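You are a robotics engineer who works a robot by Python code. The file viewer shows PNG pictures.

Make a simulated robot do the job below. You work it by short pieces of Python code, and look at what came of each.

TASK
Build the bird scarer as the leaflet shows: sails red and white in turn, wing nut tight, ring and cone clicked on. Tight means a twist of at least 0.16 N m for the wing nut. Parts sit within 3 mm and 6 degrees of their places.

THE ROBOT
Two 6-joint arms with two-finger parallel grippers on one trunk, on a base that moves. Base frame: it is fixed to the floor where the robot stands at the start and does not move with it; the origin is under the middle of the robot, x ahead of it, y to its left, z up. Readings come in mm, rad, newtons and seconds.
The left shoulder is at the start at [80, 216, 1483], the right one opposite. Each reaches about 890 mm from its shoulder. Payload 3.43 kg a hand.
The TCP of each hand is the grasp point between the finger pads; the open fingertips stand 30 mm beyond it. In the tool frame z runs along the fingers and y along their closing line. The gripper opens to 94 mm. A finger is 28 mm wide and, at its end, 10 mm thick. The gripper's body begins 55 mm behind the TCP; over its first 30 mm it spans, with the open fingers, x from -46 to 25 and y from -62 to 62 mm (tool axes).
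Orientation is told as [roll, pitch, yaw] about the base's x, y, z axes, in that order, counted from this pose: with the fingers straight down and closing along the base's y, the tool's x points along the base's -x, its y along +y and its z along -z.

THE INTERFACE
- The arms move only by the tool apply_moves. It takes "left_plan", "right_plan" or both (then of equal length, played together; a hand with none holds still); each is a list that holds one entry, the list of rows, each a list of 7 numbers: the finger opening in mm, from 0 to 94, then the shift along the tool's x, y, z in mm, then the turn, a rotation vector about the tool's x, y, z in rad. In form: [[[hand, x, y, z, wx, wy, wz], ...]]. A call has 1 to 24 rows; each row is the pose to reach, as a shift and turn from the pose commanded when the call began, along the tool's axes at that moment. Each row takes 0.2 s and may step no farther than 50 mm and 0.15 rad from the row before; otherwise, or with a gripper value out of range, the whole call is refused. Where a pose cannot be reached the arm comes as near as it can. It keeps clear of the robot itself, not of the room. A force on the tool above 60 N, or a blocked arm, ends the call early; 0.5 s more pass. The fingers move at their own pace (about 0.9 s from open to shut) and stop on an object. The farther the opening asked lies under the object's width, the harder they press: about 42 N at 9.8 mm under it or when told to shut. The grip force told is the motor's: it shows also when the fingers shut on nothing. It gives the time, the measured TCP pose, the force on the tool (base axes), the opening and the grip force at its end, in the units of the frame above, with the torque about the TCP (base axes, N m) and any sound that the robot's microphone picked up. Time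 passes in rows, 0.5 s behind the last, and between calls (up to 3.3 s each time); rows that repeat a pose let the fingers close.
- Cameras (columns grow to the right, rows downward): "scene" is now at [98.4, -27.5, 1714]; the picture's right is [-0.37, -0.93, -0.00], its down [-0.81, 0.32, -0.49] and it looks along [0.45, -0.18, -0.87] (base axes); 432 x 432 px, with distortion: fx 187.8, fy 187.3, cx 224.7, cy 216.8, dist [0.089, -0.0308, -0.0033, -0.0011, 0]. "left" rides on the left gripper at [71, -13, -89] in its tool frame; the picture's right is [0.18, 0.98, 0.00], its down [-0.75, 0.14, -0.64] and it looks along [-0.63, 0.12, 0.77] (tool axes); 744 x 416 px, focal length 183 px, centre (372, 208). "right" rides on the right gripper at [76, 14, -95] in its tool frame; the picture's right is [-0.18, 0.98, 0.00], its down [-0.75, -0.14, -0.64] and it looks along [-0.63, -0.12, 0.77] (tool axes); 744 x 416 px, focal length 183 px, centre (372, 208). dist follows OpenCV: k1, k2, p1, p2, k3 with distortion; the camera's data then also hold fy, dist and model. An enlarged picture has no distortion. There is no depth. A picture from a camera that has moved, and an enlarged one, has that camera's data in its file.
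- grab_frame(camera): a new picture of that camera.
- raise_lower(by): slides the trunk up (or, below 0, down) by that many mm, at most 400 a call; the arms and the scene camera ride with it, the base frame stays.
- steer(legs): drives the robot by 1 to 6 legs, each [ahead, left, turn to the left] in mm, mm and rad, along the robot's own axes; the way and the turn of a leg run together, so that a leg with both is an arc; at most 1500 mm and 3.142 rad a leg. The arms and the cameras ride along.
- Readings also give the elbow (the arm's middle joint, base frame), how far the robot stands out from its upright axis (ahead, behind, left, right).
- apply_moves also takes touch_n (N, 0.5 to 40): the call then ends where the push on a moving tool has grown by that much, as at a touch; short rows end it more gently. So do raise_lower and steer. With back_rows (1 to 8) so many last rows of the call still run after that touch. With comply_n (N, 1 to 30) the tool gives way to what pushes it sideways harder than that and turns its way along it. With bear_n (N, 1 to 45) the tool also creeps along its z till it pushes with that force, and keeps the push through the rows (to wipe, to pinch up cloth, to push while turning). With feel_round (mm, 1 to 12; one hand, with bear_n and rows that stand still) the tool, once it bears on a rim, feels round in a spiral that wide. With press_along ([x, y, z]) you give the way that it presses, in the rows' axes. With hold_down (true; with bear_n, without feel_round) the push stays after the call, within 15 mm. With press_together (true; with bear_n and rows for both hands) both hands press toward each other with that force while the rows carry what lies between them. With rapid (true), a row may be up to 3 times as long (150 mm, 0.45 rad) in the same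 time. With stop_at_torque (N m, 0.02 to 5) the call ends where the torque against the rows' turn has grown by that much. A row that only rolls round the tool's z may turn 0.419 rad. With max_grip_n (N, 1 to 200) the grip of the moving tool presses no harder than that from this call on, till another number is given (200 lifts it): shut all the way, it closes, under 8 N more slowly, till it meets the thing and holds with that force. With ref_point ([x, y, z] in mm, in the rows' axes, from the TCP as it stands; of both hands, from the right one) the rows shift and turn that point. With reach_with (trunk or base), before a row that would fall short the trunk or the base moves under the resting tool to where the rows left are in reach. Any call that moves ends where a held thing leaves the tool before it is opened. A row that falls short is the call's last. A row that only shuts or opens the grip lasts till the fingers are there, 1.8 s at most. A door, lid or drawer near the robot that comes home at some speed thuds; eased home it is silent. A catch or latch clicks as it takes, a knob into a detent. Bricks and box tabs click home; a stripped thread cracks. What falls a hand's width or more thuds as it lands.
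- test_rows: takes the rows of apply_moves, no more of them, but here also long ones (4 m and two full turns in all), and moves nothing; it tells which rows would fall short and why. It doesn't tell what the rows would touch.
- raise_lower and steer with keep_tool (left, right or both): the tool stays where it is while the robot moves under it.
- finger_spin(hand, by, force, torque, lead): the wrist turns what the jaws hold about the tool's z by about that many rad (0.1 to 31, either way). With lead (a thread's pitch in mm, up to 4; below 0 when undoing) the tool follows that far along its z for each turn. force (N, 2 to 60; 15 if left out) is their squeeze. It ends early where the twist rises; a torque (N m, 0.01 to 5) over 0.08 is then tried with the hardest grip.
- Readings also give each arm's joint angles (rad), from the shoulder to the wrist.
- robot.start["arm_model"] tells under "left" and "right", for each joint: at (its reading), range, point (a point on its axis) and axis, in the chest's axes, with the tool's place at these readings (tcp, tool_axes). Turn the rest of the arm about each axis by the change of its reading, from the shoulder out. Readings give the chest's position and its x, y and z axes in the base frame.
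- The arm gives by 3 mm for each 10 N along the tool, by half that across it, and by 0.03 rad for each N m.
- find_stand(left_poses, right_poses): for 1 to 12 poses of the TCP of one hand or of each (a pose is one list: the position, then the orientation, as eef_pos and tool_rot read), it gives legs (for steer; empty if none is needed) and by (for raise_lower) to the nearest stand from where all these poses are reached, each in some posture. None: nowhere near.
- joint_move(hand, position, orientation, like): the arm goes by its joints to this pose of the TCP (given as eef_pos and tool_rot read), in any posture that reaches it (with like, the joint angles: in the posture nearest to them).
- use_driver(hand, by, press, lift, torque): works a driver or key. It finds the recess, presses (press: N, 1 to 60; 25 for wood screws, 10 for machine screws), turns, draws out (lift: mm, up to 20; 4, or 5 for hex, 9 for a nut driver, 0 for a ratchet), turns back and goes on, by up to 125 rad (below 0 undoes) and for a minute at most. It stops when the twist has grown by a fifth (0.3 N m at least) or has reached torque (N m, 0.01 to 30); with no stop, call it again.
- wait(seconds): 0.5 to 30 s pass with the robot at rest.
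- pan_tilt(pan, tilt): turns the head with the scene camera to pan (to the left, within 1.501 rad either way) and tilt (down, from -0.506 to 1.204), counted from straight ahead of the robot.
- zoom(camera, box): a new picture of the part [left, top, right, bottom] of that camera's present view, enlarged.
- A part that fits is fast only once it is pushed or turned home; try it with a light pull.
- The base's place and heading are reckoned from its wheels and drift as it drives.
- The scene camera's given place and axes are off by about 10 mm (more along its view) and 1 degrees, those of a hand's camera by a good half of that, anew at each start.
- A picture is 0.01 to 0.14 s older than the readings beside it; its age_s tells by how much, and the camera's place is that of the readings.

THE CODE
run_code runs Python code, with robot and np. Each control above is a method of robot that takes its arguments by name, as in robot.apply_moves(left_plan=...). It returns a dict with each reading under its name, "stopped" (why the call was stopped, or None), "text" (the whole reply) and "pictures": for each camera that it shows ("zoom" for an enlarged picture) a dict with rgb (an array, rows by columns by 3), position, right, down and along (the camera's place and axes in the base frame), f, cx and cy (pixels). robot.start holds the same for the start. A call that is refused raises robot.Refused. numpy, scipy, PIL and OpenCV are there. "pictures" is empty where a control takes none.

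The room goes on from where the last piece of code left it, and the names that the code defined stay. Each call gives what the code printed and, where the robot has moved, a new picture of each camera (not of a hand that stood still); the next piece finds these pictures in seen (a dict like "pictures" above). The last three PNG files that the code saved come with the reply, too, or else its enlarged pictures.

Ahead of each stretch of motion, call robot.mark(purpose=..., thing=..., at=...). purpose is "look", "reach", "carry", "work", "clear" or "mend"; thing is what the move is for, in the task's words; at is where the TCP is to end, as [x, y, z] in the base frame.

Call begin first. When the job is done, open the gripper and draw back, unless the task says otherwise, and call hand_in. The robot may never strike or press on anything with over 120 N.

Request:
begin()

```text
The code runs in /workdir/runs/start0.
time_s: 0.0
left_eef_pos: [613.8, -15.2, 1106.5]
left_tool_rot: [0.0, 0.0, 0.0]
left_wrist_force: [0.3, -0.1, -0.1]
left_ft_torque: [0.03, 0.02, 0.02]
left_finger_gap: 94.0
left_gripper_force: 0.2
left_joint angles: [-0.408, 0.737, 0.0, 1.185, 0.0, -1.922, 0.408]
left_elbow: [326.5, 108.9, 1240.2]
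right_eef_pos: [241.7, -704.1, 1023.4]
right_tool_rot: [0.0, -0.001, 0.001]
right_wrist_force: [0.4, 0.6, 0.3]
right_ft_torque: [0.0, -0.01, -0.01]
right_finger_gap: 94.1
right_gripper_force: 0.1
right_joint angles: [1.25, 0.475, 0.0, 1.377, 0.0, -1.85, -1.25]
right_elbow: [143.7, -402.8, 1176.1]
trunk travel left (down, up): [-814.0, 26.0]
robot x, y, heading: [-1.1, 2.6, 0.0]
stands out: [664.0, 332.0, 307.0, 765.0]
chest position: [-0.6, -0.5, 1482.0]
chest axes: [[1.0, 0.0, -0.0002], [0.0, 1.0, 0.0002], [0.0002, -0.0002, 1.0]]
head pan, tilt: [-0.38, 1.059]
at 0 s; pictures: scene, right, left
```

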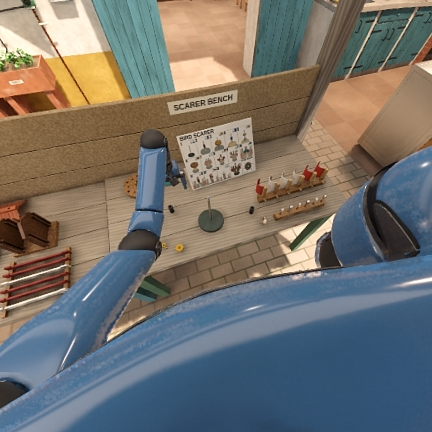

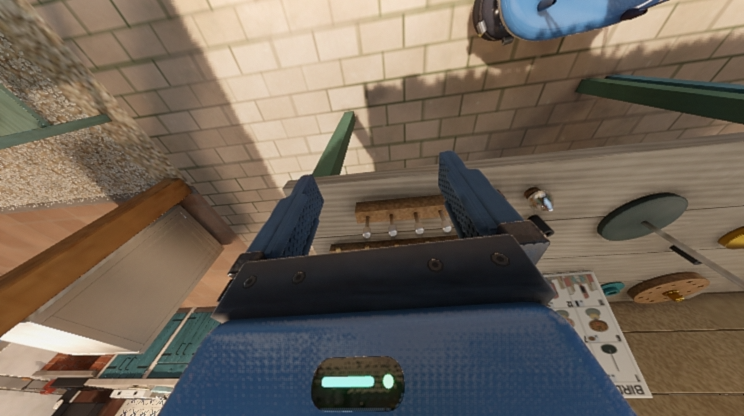

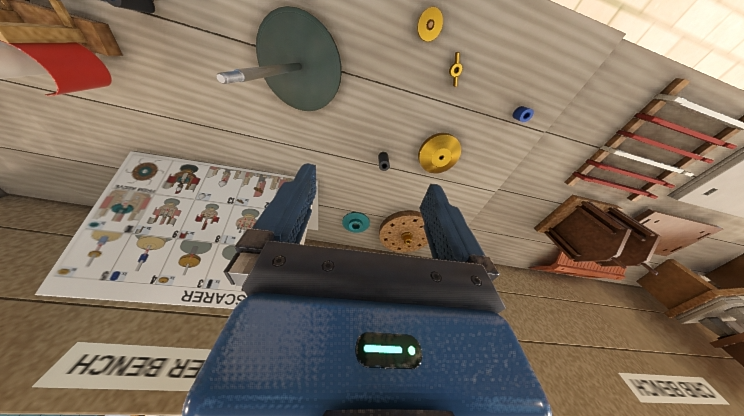

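```python
from PIL import Image
import json
s=robot.start
print({k:v for k,v in s.items() if k not in('pictures','text')})
for c,p in s['pictures'].items():
    print(c,{k:v for k,v in p.items() if k!='rgb'})
z=robot.zoom(camera='scene',box=[172,112,262,202])
print({k:v for k,v in z['pictures']['zoom'].items() if k!='rgb'},z['pictures']['zoom']['rgb'].shape)
```

```text
{'stopped': None, 'time_s': 0.0, 'left_eef_pos': [613.8, -15.2, 1106.5], 'left_tool_rot': [0.0, 0.0, 0.0], 'left_wrist_force': [0.3, -0.1, -0.1], 'left_ft_torque': [0.03, 0.02, 0.02], 'left_finger_gap': 94.0, 'left_gripper_force': 0.2, 'left_joint angles': [-0.408, 0.737, 0.0, 1.185, 0.0, -1.922, 0.408], 'left_elbow': [326.5, 108.9, 1240.2], 'right_eef_pos': [241.7, -704.1, 1023.4], 'right_tool_rot': [0.0, -0.001, 0.001], 'right_wrist_force': [0.4, 0.6, 0.3], 'right_ft_torque': [0.0, -0.01, -0.01], 'right_finger_gap': 94.1, 'right_gripper_force': 0.1, 'right_joint angles': [1.25, 0.475, 0.0, 1.377, 0.0, -1.85, -1.25], 'right_elbow': [143.7, -402.8, 1176.1], 'trunk travel left (down, up)': [-814.0, 26.0], 'robot x, y, heading': [-1.1, 2.6, 0.0], 'stands out': [664.0, 332.0, 307.0, 765.0], 'chest position': [-0.6, -0.5, 1482.0], 'chest axes': [[1.0, 0.0, -0.0002], [0.0, 1.0, 0.0002], [0.0002, -0.0002, 1.0]], 'head pan, tilt': [-0.38, 1.059], 'arm_model': {'left': {'at': [-0.40911, 0.73601, 0.0, 1.18525, -0.00017, -1.92126, 0.40858], 'range': [[-1.8675, 1.8675], [-1.15192, 2.16421], [0.0, 0.0], [0.03491, 2.56563], [-2.86234, 2.86234], [-2.00713, 2.00713], [-3.00197, 3.00197]], 'point': [[79.7, 215.9, 102.1], [79.7, 215.9, 0.2], [146.7, 186.8, -80.4], [328.1, 108.1, -243.5], [427.4, 65.1, -243.3], [613.4, -15.6, -169.1], [613.4, -15.6, -239.1]], 'axis': [[-0.0002, 0.0002, 1.0], [-0.3978, -0.9175, 0.0001], [0.0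, 0.0, 0.0], [-0.3978, -0.9175, 0.0001], [-0.8616, 0.3736, -0.3437], [-0.3978, -0.9175, -0.0001], [-0.0004, 0.0, 1.0]], 'slides': [False, False, False, False, False, False, False], 'tcp': [613.5, -15.6, -374.1], 'tool_axes': [[-1.0, 0.0004, -0.0004], [0.0004, 1.0, 0.0], [0.0004, 0.0, -1.0]]}, 'right': {'at': [1.25, 0.47421, 0.0, 1.37619, 0.0, -1.85057, -1.24983], 'range': [[-1.8675, 1.8675], [-1.15192, 2.16421], [0.0, 0.0], [0.03491, 2.56563], [-2.86234, 2.86234], [-2.00713, 2.00713], [-3.00197, 3.00197]], 'point': [[79.7, -215.4, 102.1], [79.7, -215.4, 0.3], [95.4, -262.5, -96.5], [142.3, -403.8, -305.2], [176.4, -506.1, -312.7], [241.8, -703.1, -253.1], [241.8, -703.1, -323.1]], 'axis': [[0.0002, -0.0002, -1.0], [-0.949, -0.3154, -0.0002], [0.0, 0.0, 0.0], [-0.949, -0.3154, -0.0002], [0.3031, -0.912, 0.2763], [-0.949, -0.3154, -0.0001], [0.0002, -0.0002, -1.0]], 'slides': [False, False, False, False, False, False, False], 'tcp': [241.8, -703.1, -458.1], 'tool_axes': [[-1.0, 0.0001, -0.0002], [0.0001, 1.0, -0.0002], [0.0002, -0.0002, -1.0]]}}}
scene {'position': array([  98.4,  -27.5, 1714. ]), 'right': array([-3.718e-01, -9.283e-01, -1.000e-04]), 'down': array([-0.8098,  0.3244, -0.4889]), 'along': array([ 0.4539, -0.1817, -0.8724]), 'f': 187.8, 'cx': 224.7, 'cy': 216.8, 'fy': 187.3, 'dist': array([ 0.089 , -0.0308, -0.0033, -0.0011,  0.    ]), 'model': 'radial', 'age_s': 0.023}
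right {'position': array([ 166. , -689.2, 1118.7]), 'right': array([1.831e-01, 9.831e-01, 4.000e-04]), 'down': array([ 0.7543, -0.1407,  0.6413]), 'along': array([ 0.6305, -0.1171, -0.7673]), 'f': 183.0, 'cx': 372.0, 'cy': 208.0, 'age_s': 0.025}
left {'position': array([ 543.8,  -29.6, 1197.7]), 'right': array([-1.834e-01,  9.831e-01, -1.000e-04]), 'down': array([0.7541, 0.1407, 0.6415]), 'along': array([ 0.6306,  0.1176, -0.7671]), 'f': 183.0, 'cx': 372.0, 'cy': 208.0, 'age_s': 0.019}
{'position': array([  98.4,  -27.5, 1714. ]), 'right': array([-3.718e-01, -9.283e-01, -1.000e-04]), 'down': array([-0.8098,  0.3244, -0.4889]), 'along': array([ 0.4539, -0.1817, -0.8724]), 'f': 906.8, 'cx': 252.3, 'cy': 497.7, 'age_s': 0.023} (432, 432, 3)
at 0 s; pictures: 002_zoom.png
```

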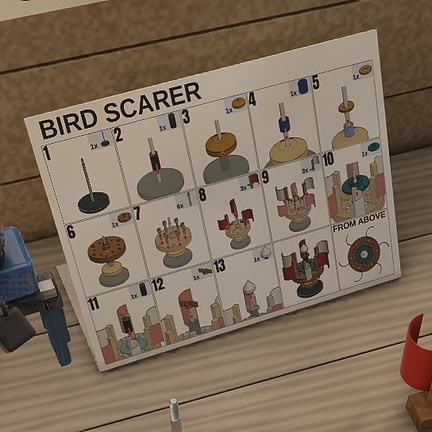

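```python
import cv2
def Z(cam,box,name=None,scale=1,rot=False):
    z=robot.zoom(camera=cam,box=box)['pictures']['zoom']
    im=z['rgb']
    if name:
        i=Image.fromarray(im)
        if rot: i=i.rotate(180)
        if scale!=1: i=i.resize((int(i.width*scale),int(i.height*scale)),Image.LANCZOS)
        i.save(name)
    return z
z=Z('left',[30,140,330,310],'a.png',2,True);print(z['rgb'].shape,z['f'])
z=Z('scene',[174,125,222,173],'b.png',2);print(z['rgb'].shape,z['f'])
z=Z('scene',[210,122,260,172],'c.png',2)
```

```text
(416, 744, 3) 447.8
(432, 432, 3) 1710.3
at 0 s; pictures: a.png, b.png, c.png
```

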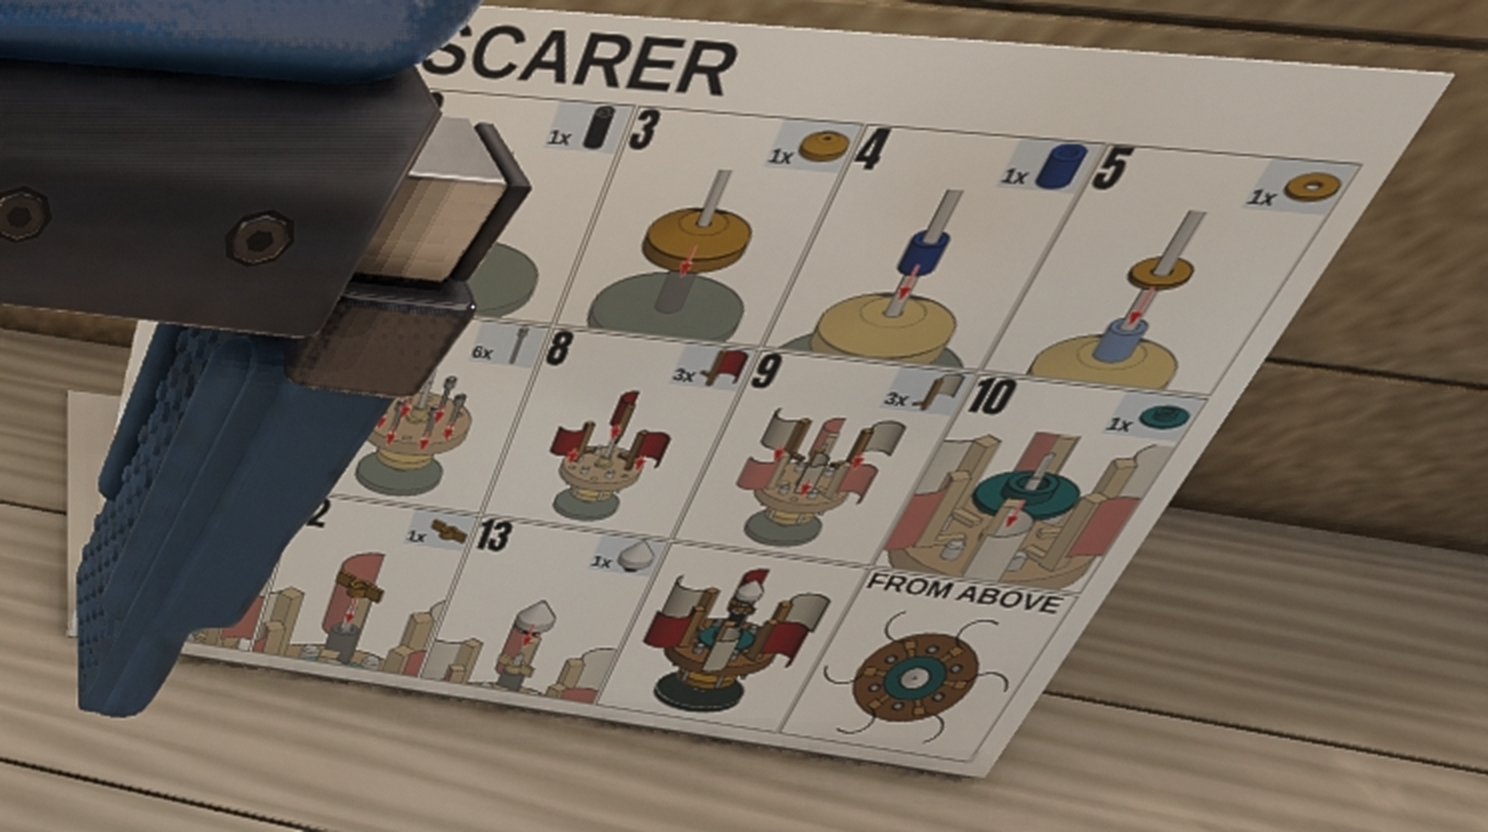

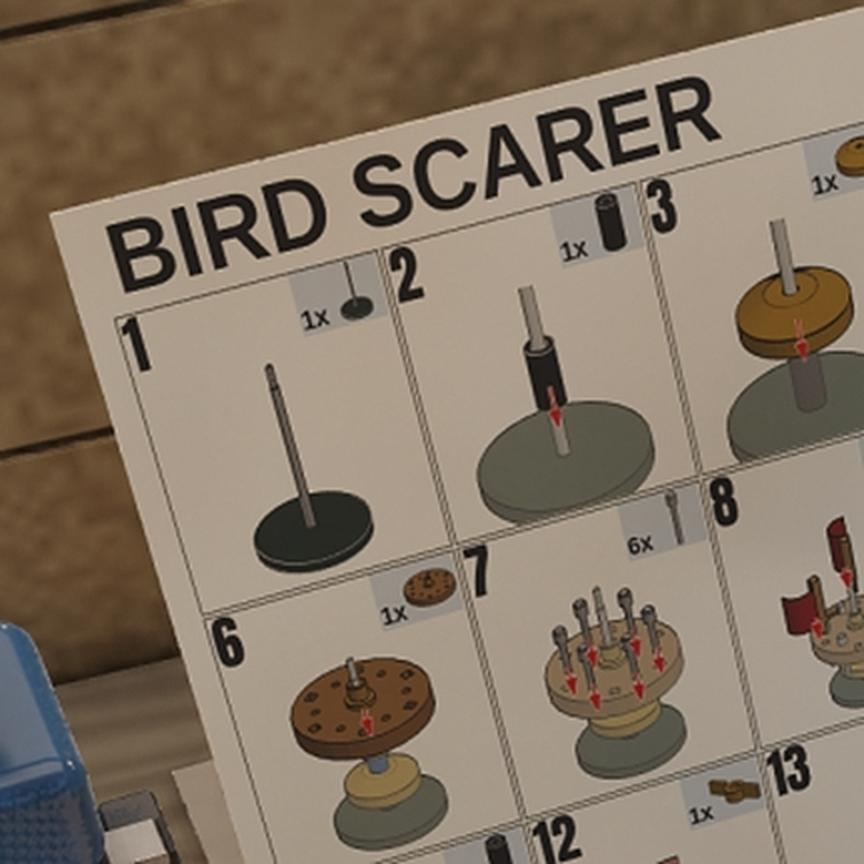

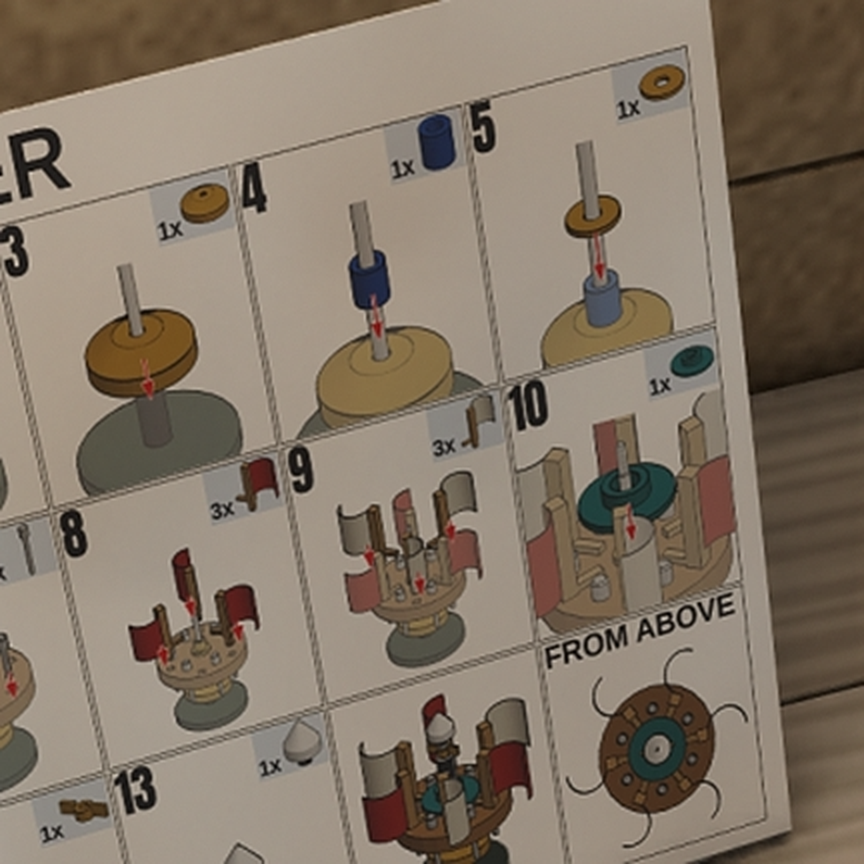

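```python
z=Z('scene',[182,150,228,196],'a.png',2)
z=Z('scene',[250,155,335,240],'b.png',2)
z=Z('scene',[115,165,235,285],'c.png',2)
```

```text
at 0 s; pictures: a.png, b.png, c.png
```

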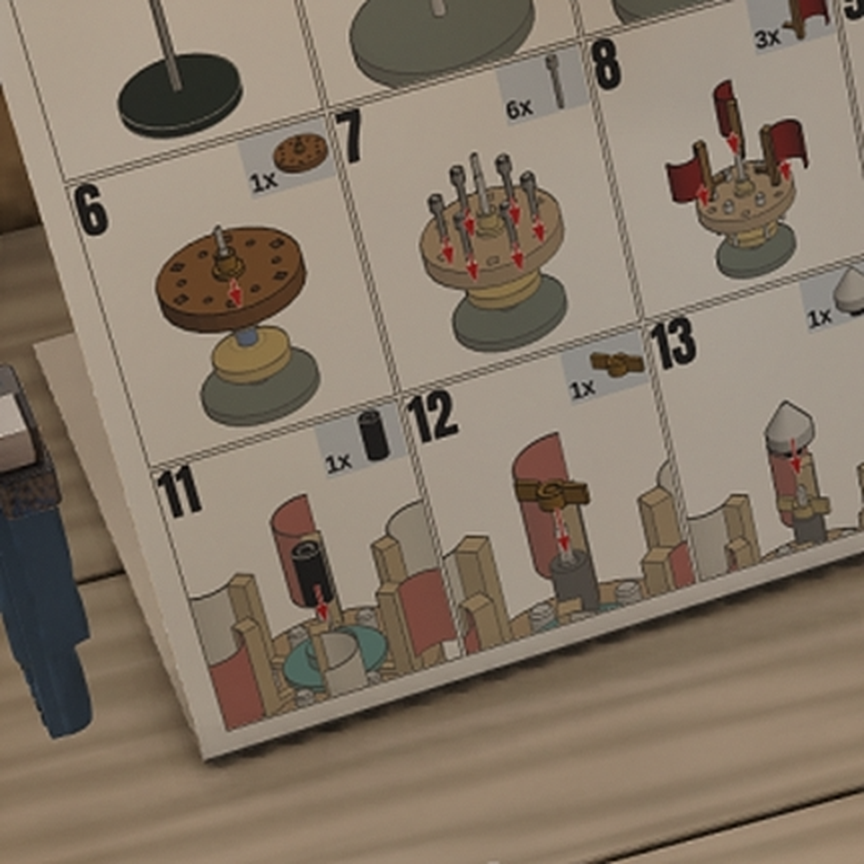

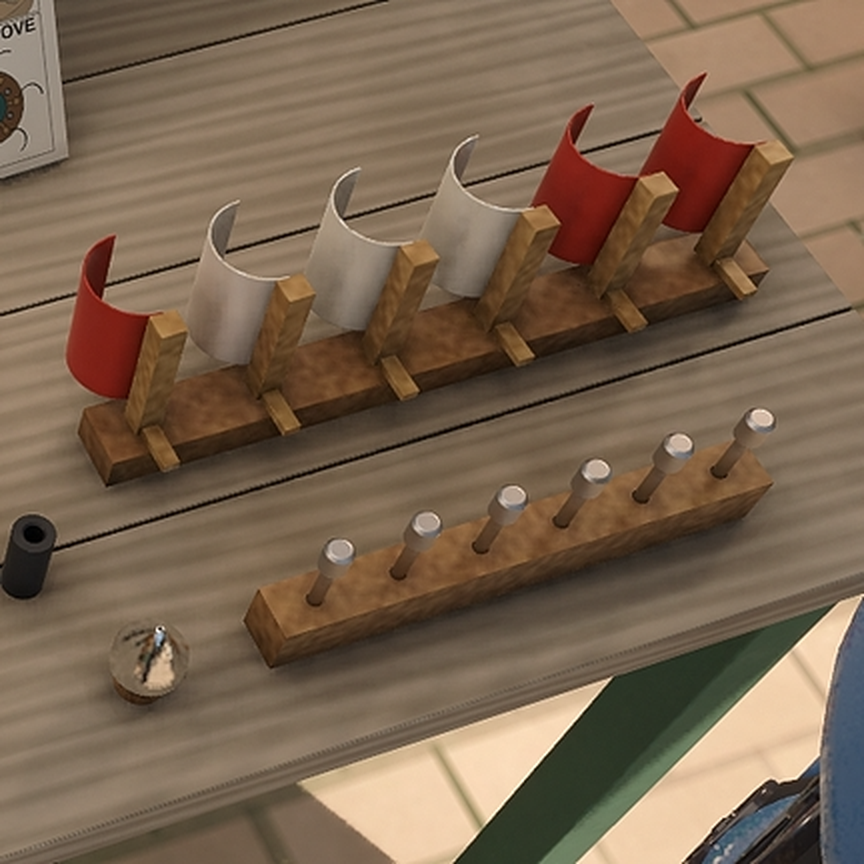

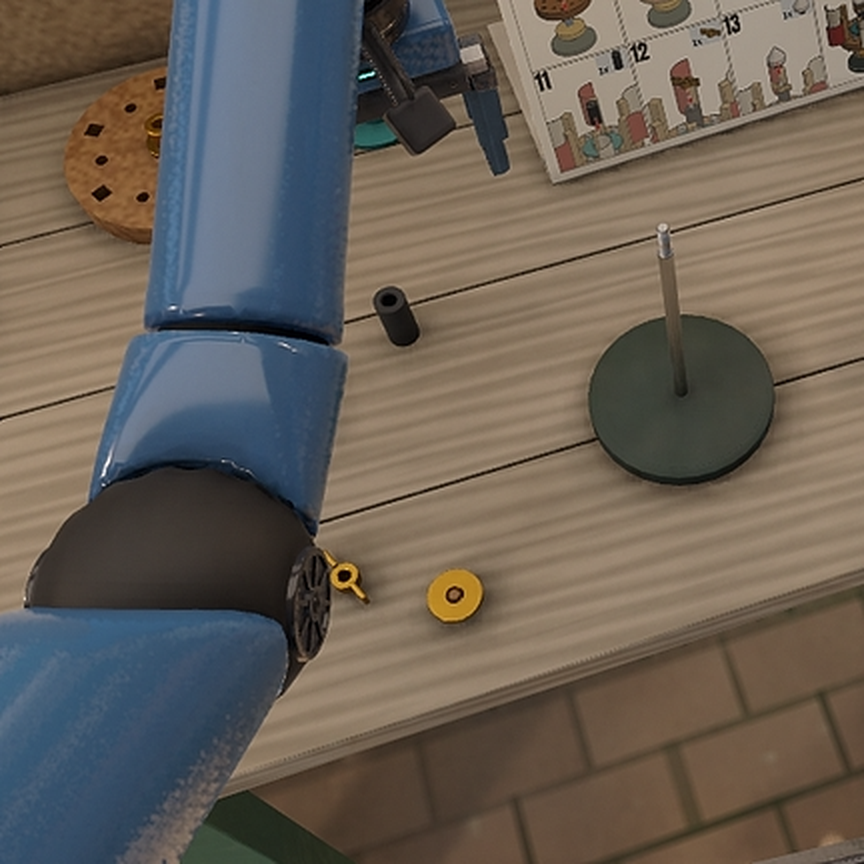

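```python
z=Z('left',[390,0,550,140],'a.png',2)
z=Z('left',[325,125,485,265],'b.png',2)
z=Z('left',[200,0,360,120],'c.png',2)
```

```text
at 0 s; pictures: a.png, b.png, c.png
```

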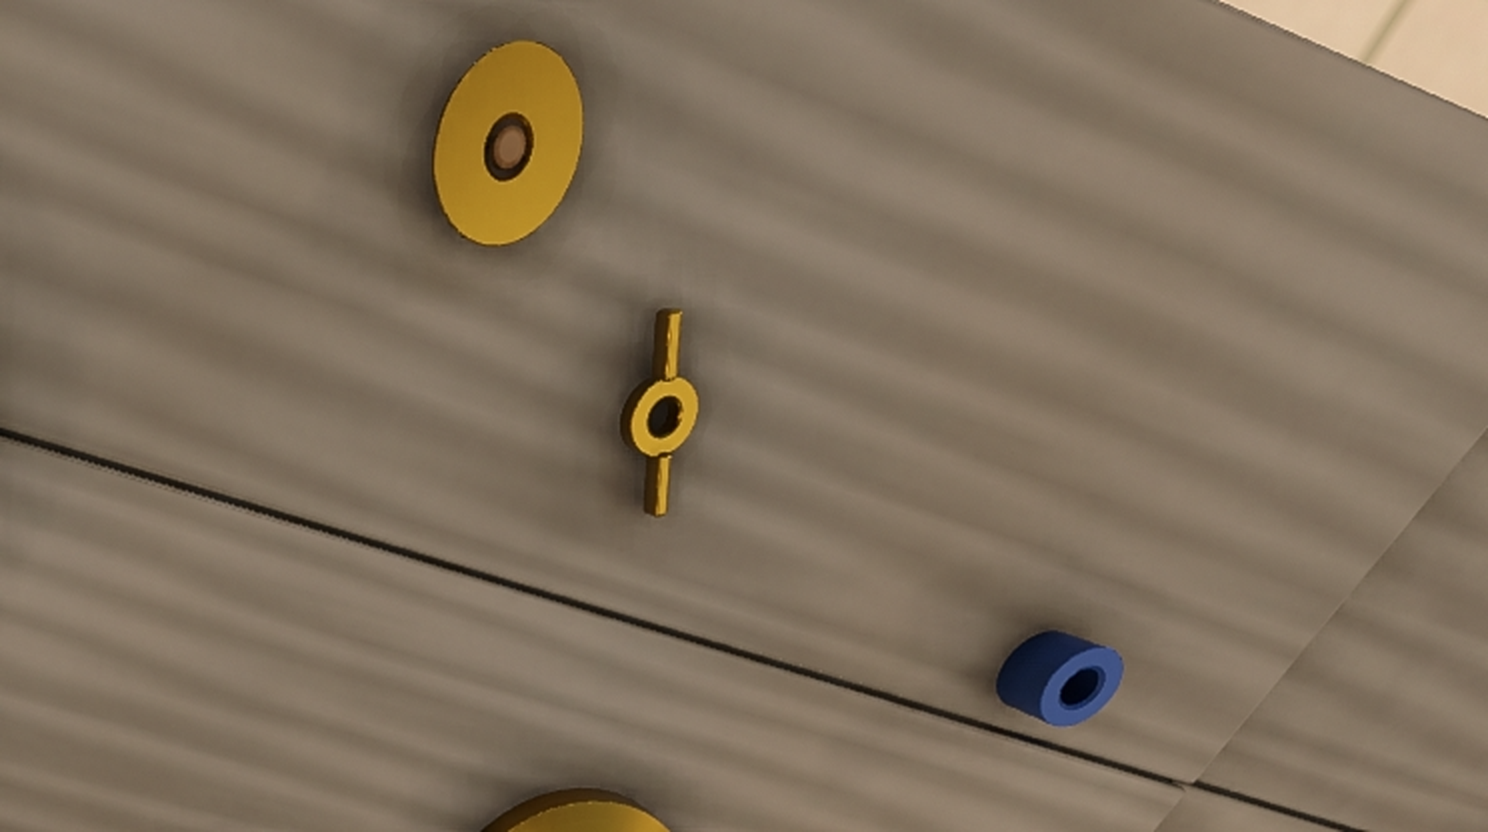

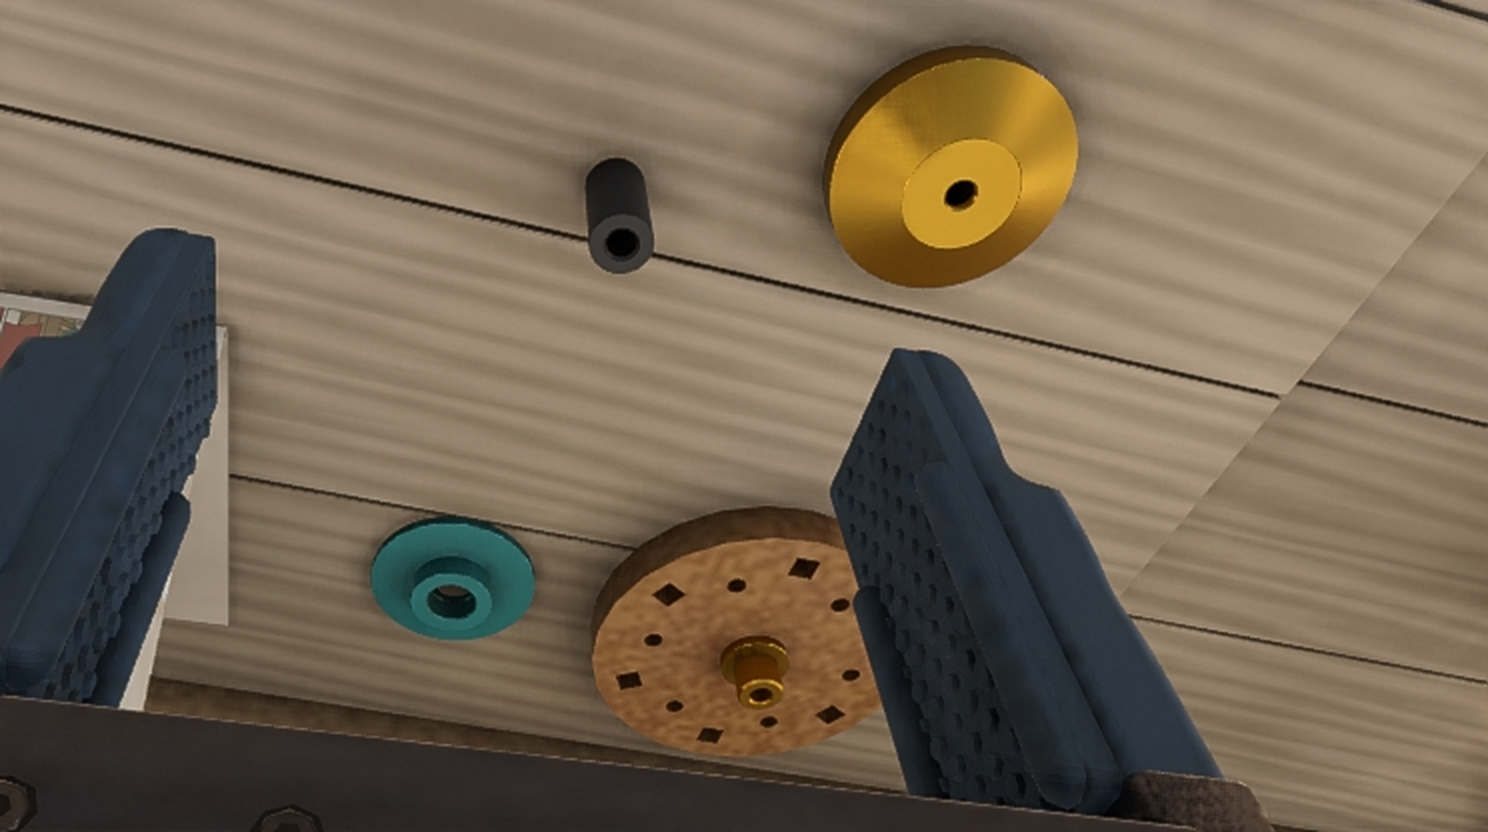

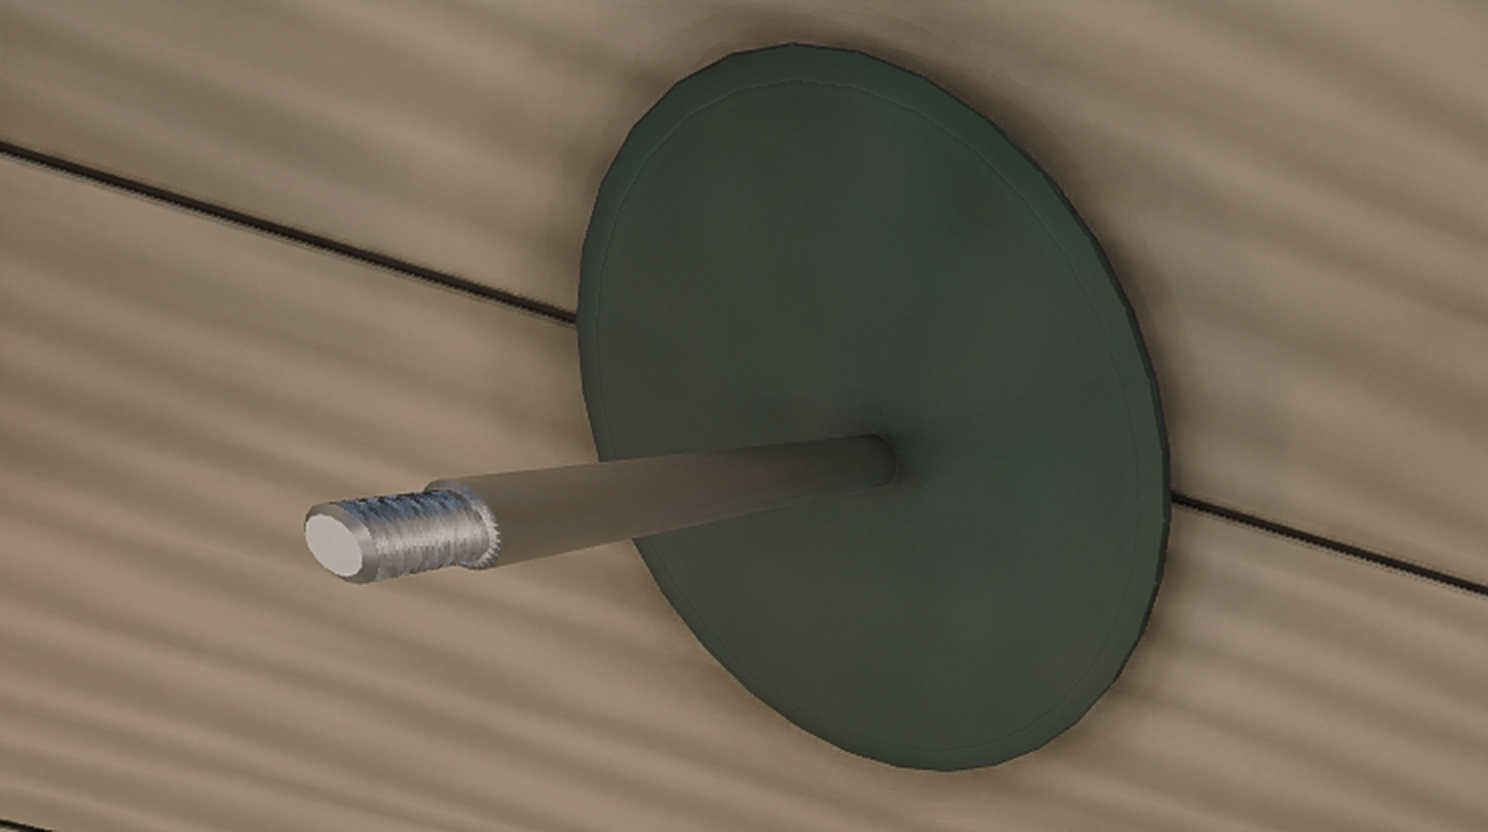

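```python
import pickle
from scipy.spatial.transform import Rotation as Rot
from scipy.optimize import least_squares
from PIL import ImageDraw
np.set_printoptions(precision=2,suppress=True,linewidth=160)
R0=np.diag([-1.,1.,-1.])
def Rtool(rpy): return Rot.from_euler('xyz',rpy).as_matrix()@R0
last=dict(robot.start)
DB={}
def snap(cam,box,key,show=None,scale=2,grid=True):
    z=robot.zoom(camera=cam,box=[int(round(b)) for b in box])['pictures']['zoom']
    z=dict(z); z['cam']=cam
    if cam!='scene':
        z['tp']=np.array(last[cam+'_eef_pos'],float); z['tr']=np.array(last[cam+'_tool_rot'],float)
    DB[key]=z
    if show: view(key,show,scale=scale,grid=grid)
    return z
def view(key,name,scale=2,crop=None,grid=True,pts=None,step=50):
    z=DB[key] if isinstance(key,str) else key
    im=Image.fromarray(z['rgb'])
    x0,y0=0,0
    if crop: im=im.crop(crop); x0,y0=crop[:2]
    im=im.resize((int(im.width*scale),int(im.height*scale)),Image.BICUBIC)
    d=ImageDraw.Draw(im)
    if grid:
        for x in range(0,800,step):
            X=(x-x0+.5)*scale; d.line([X,0,X,8],fill=(255,255,0)); d.text((X+2,8),str(x),fill=(255,255,0))
            Y=(x-y0+.5)*scale; d.line([0,Y,8,Y],fill=(255,255,0)); d.text((10,Y-4),str(x),fill=(255,255,0))
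    if pts is not None:
        for p in pts:
            X=(p[0]-x0+.5)*scale;Y=(p[1]-y0+.5)*scale
            d.ellipse([X-1,Y-1,X+1,Y+1],fill=(255,0,255))
    im.save(name)
snap('right',[500,170,700,260],'r0a','a.png')
snap('right',[330,180,470,260],'r0b','b.png')
snap('right',[590,240,744,330],'r0c','c.png')
```

```text
at 0 s; pictures: a.png, b.png, c.png
```

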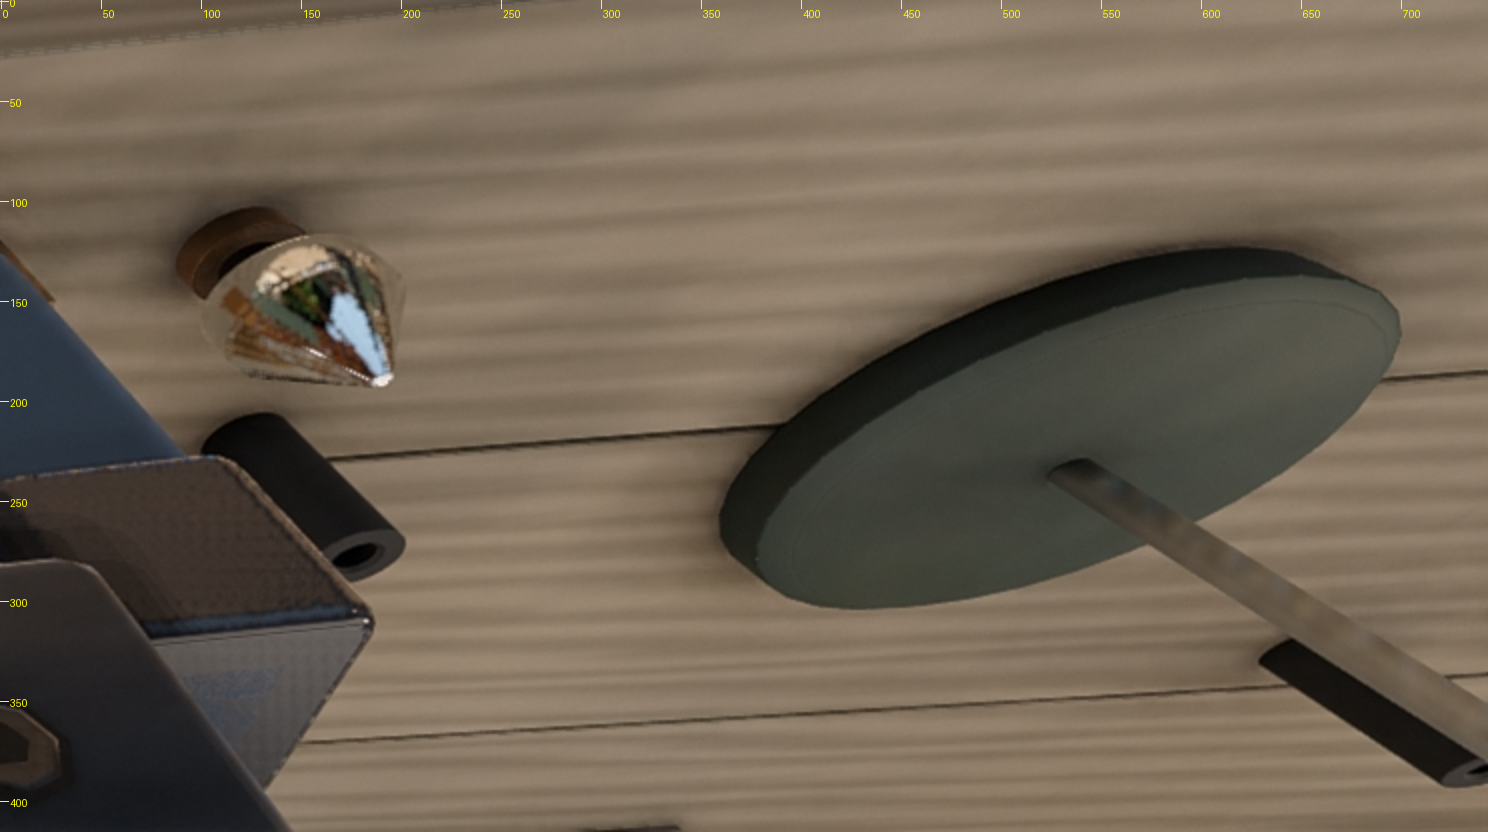

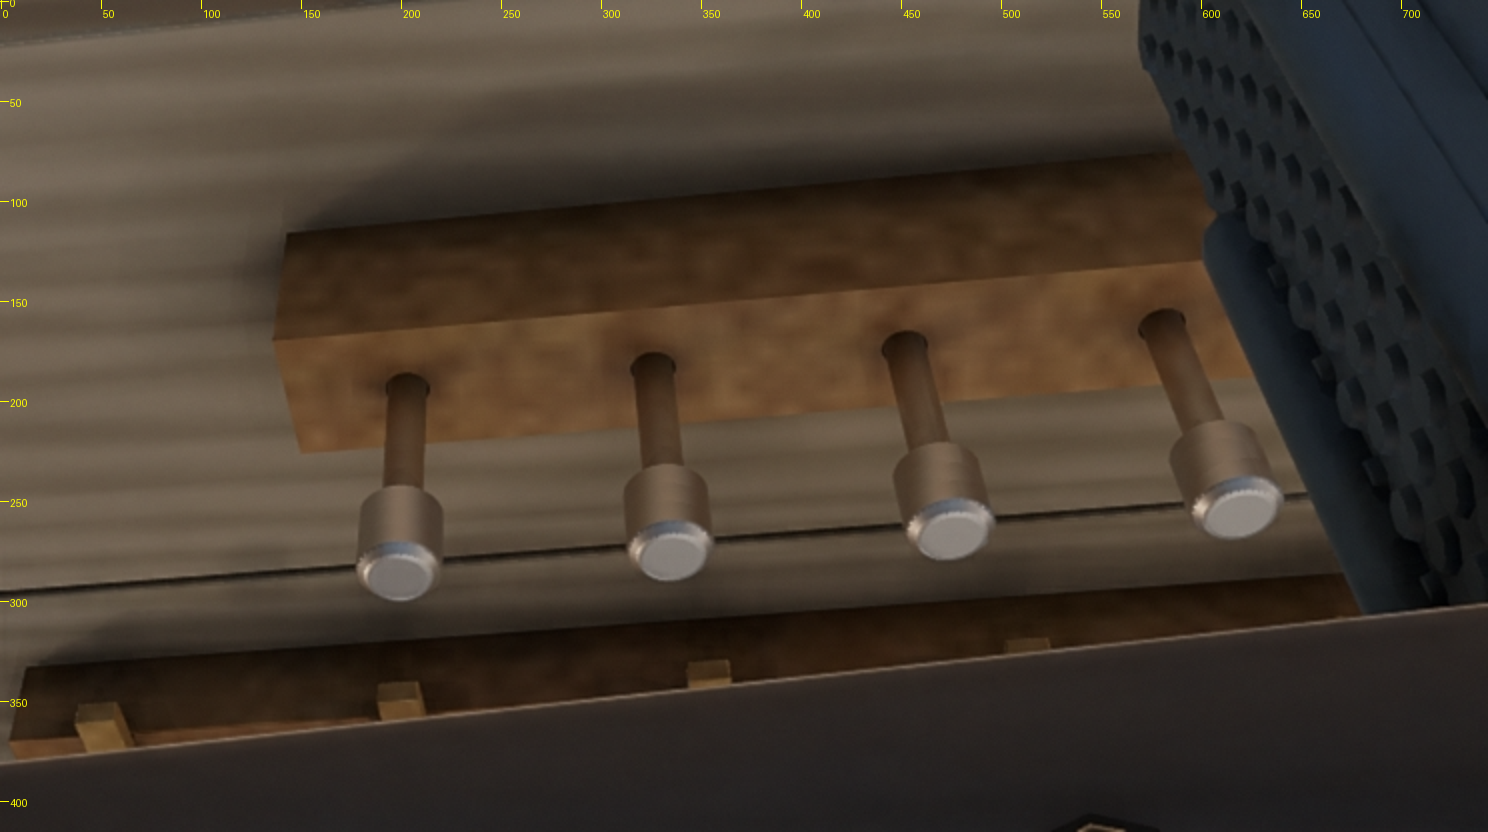

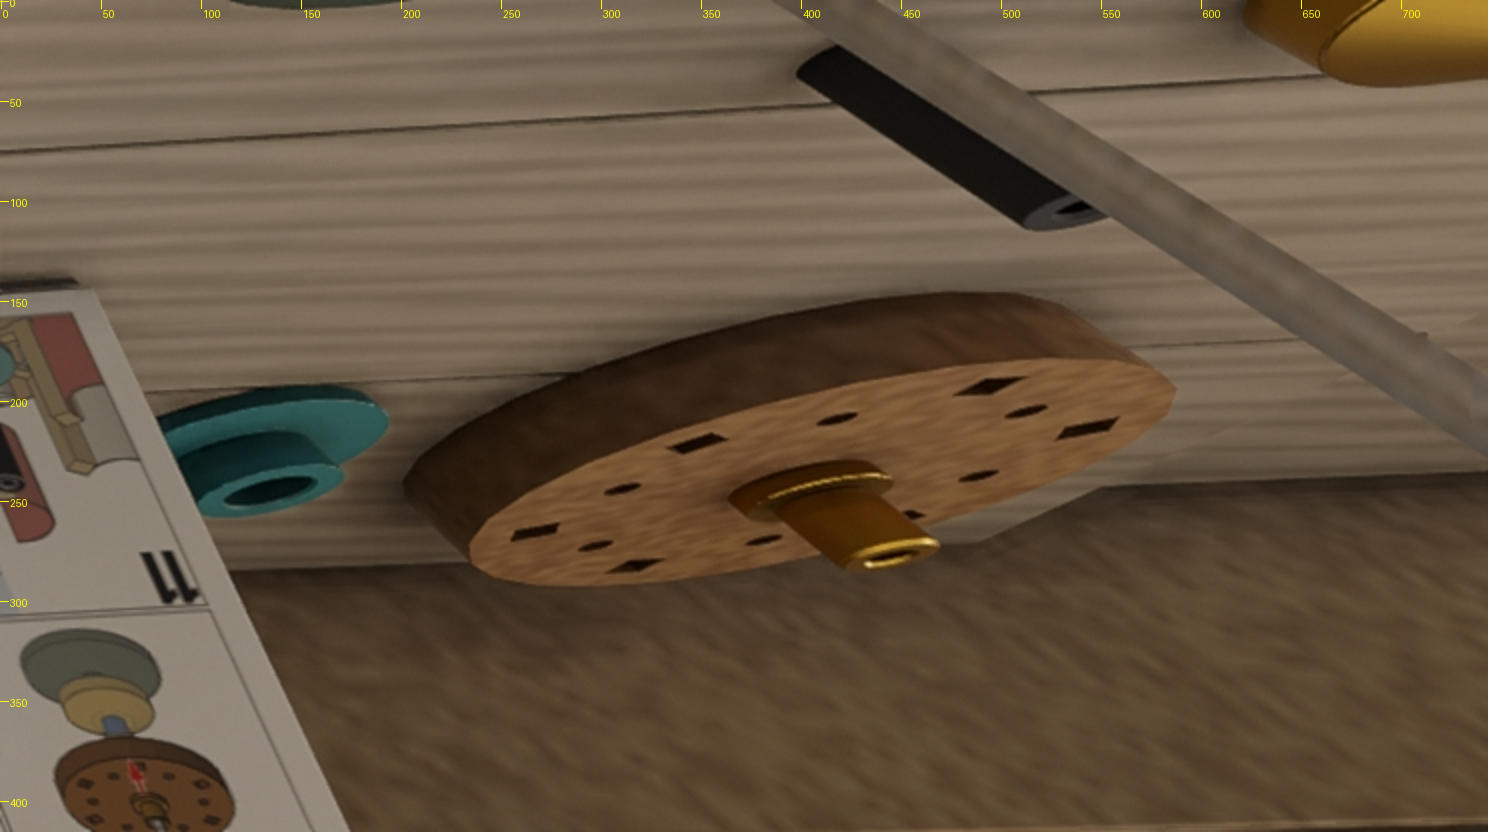

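```python
def view(key,name,scale=2,crop=None,grid=False,pts=None,step=50):
    z=DB[key] if isinstance(key,str) else key
    im=Image.fromarray(z['rgb'])
    x0,y0=0,0
    if crop: im=im.crop(crop); x0,y0=crop[:2]
    im=im.resize((int(im.width*scale),int(im.height*scale)),Image.BICUBIC)
    d=ImageDraw.Draw(im)
    if pts is not None:
        for p in pts:
            X=(p[0]-x0)*scale-.5;Y=(p[1]-y0)*scale-.5
            d.ellipse([X-1,Y-1,X+1,Y+1],fill=(255,0,255))
    im.save(name)
snap('scene',[160,180,232,252],'s0a','a.png')
snap('scene',[243,163,315,235],'s0b','b.png')
snap('scene',[265,155,337,227],'s0c','c.png')
snap('scene',[118,160,190,232],'s0d')
snap('left',[390,0,550,140],'l0a')
snap('left',[325,125,485,265],'l0b')
snap('left',[200,0,360,120],'l0c')
for k,z in DB.items(): print(k,z['f'],z['cx'],z['cy'])
```

```text
r0a 680.7 -476.2 182.0
r0b 951.5 226.4 145.6
r0c 845.8 -975.5 -147.9
s0a 1127.9 386.2 220.3
s0b 1131.8 -106.3 321.8
s0c 1139.6 -237.2 369.7
s0d 1136.9 634.2 339.6
l0a 543.7 80.8 618.1
l0b 543.7 273.9 246.6
l0c 634.3 690.9 721.1
at 0 s; pictures: a.png, b.png, c.png
```

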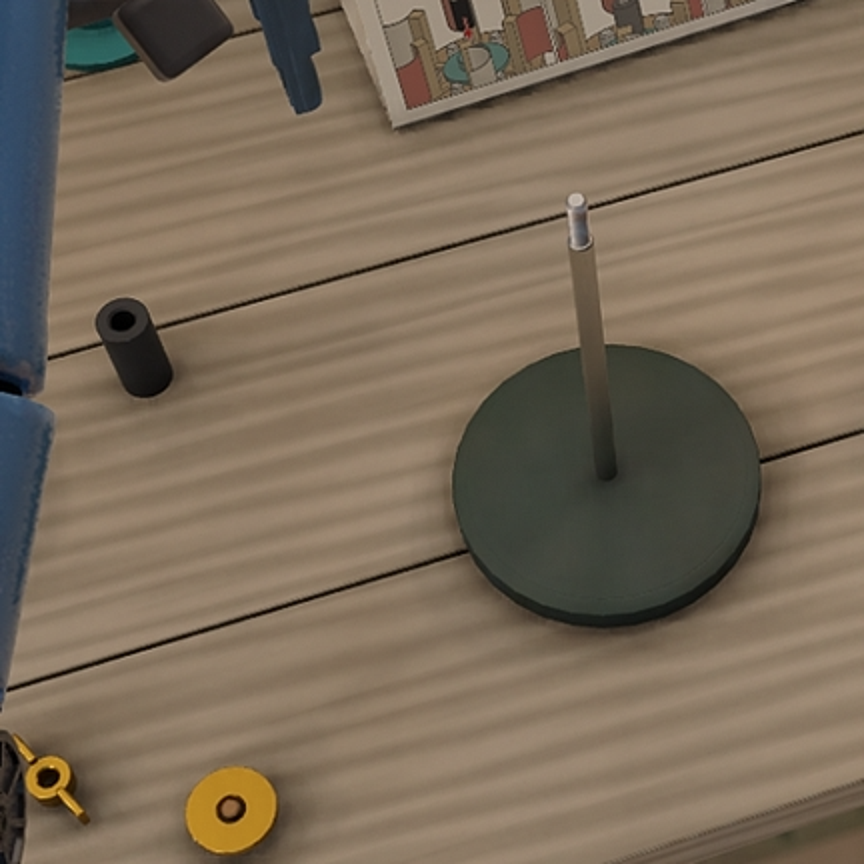

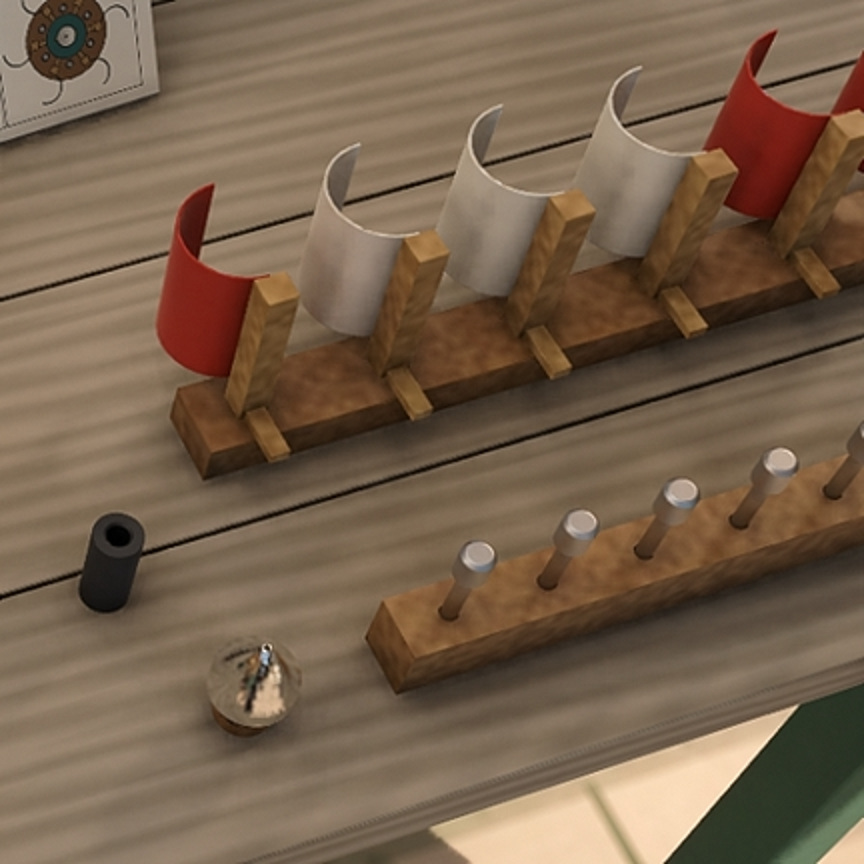

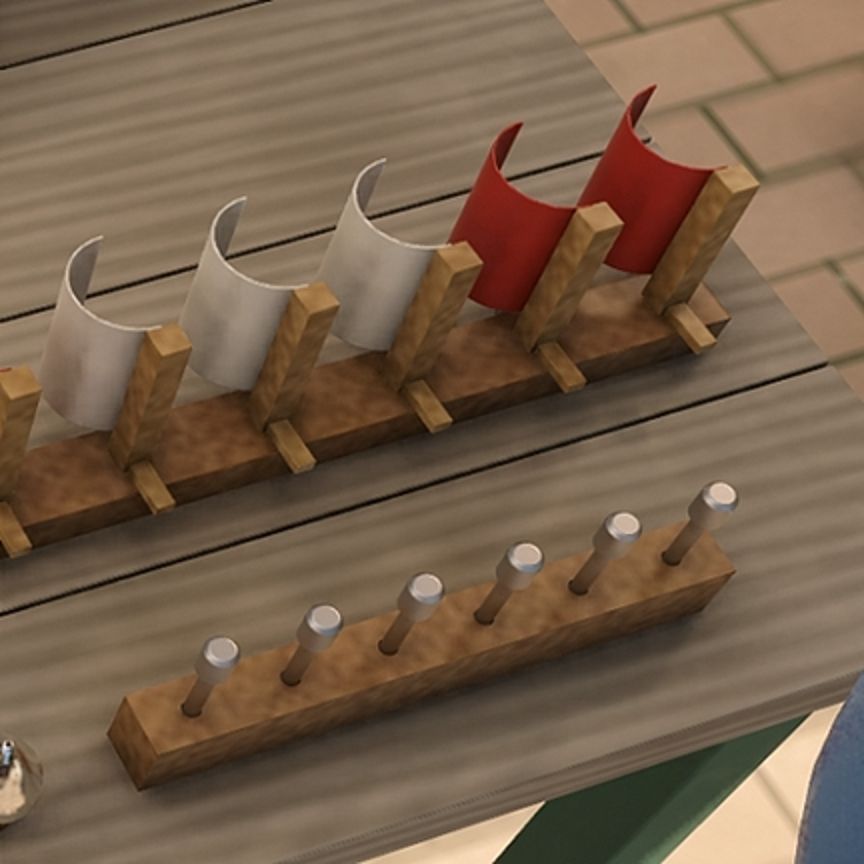

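```python
CAL={'scene':np.zeros(6),'left':np.zeros(6),'right':np.zeros(6)}  # shift (cam axes), rotvec(cam axes)
def camera(z,cal=None):
    if isinstance(z,str): z=DB[z]
    c=(cal or CAL)[z['cam']]
    R=np.stack([z['right'],z['down'],z['along']],1)
    U,_,Vt=np.linalg.svd(R);R=U@Vt
    return np.array(z['position'])+R@c[:3], R@Rot.from_rotvec(c[3:6]).as_matrix(), z
def ray(k,u,v,cal=None):
    o,R,z=camera(k,cal)
    d=R@np.array([(u-z['cx'])/z['f'],(v-z['cy'])/z['f'],1.]); return o,d/np.linalg.norm(d)
def proj(k,P,cal=None):
    o,R,z=camera(k,cal)
    q=(np.asarray(P,float)-o)@R
    return np.stack([q[...,0]/q[...,2]*z['f']+z['cx'],q[...,1]/q[...,2]*z['f']+z['cy']],-1)
def onz(k,u,v,zz,cal=None):
    o,d=ray(k,u,v,cal); return o+d*(zz-o[2])/d[2]
def tri(obs,cal=None):
    A=np.zeros((3,3));b=np.zeros(3);rs=[]
    for k,u,v in obs:
        o,d=ray(k,u,v,cal);M=np.eye(3)-np.outer(d,d);A+=M;b+=M@o;rs.append((o,M))
    P=np.linalg.solve(A,b)
    return P,np.array([np.linalg.norm(M@(P-o)) for o,M in rs])
OBS={}
def ob(name,k,X,Y,s=2): OBS.setdefault(name,[]).append((k,X/s,Y/s))
ob('shafttop','s0a',576,200);ob('shafttop','l0c',333,545)
ob('shaftfoot','s0a',606,472);ob('shaftfoot','l0c',876,459);ob('shaftfoot','r0a',1070,470)
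ob('tubeLtop','s0a',122,320);ob('tubeLtop','l0b',621,243);ob('tubeLtop','r0c',1076,209)
ob('washer','s0a',231,808);ob('washer','l0a',509,146)
ob('nut','s0a',48,777);ob('nut','l0a',664,416)
ob('tubeRtop','s0b',118,535);ob('tubeRtop','r0a',358,555)
ob('conetip','s0b',266,648);ob('conetip','r0a',381,381)
for i,(a,b) in enumerate(zip([(719,493),(623,524),(525,555),(426,585)],[(399,576),(669,556),(950,535),(1237,513)])):
    ob('pin%d'%(5-i),'s0c',*a);ob('pin%d'%(5-i),'r0b',*b)
ob('prackc','s0c',735,571);ob('prackc','r0b',273,340)
ob('hubtop','l0b',761,694);ob('hubtop','r0c',893,555)
ob('ringtop','l0b',452,601);ob('ringtop','r0c',270,491)
ob('leafc','s0a',393,128);ob('leafc','r0c',93,290)
for n,o in OBS.items(): print(n,*tri(o))
```

```text
shafttop [ 578.71 -141.17 1026.16] [0.1 0.1]
shaftfoot [ 573.23 -138.29  822.8 ] [1.6  7.52 8.4 ]
tubeLtop [706.83  35.26 858.59] [6.82 8.92 4.28]
washer [492.54  57.79 798.49] [5.13 5.13]
nut [538.32 128.34 788.97] [5.81 5.81]
tubeRtop [ 539.88 -363.67  847.67] [5.8 5.8]
conetip [ 459.15 -394.89  855.29] [6.6 6.6]
pin5 [ 457.1  -756.44  858.6 ] [4.11 4.11]
pin4 [ 456.03 -701.06  864.  ] [4.62 4.62]
pin3 [ 455.42 -646.71  868.9 ] [5.16 5.16]
pin2 [ 455.57 -594.08  873.03] [5.85 5.85]
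prackc [ 438.72 -782.94  802.38] [5.55 5.55]
hubtop [915.37 141.93 867.41] [1.62 1.62]
ringtop [920.02  -5.87 830.09] [0.63 0.63]
leafc [ 803.58 -105.86  808.48] [2.03 2.03]
at 0 s; pictures: none, as the robot has not moved
```

```python
snap('left',[220,130,520,300],'lf0','a.png')
snap('right',[220,130,560,310],'rf0','b.png')
snap('scene',[120,110,210,200],'s0g','c.png')
```

```text
at 0 s; pictures: a.png, b.png, c.png
```

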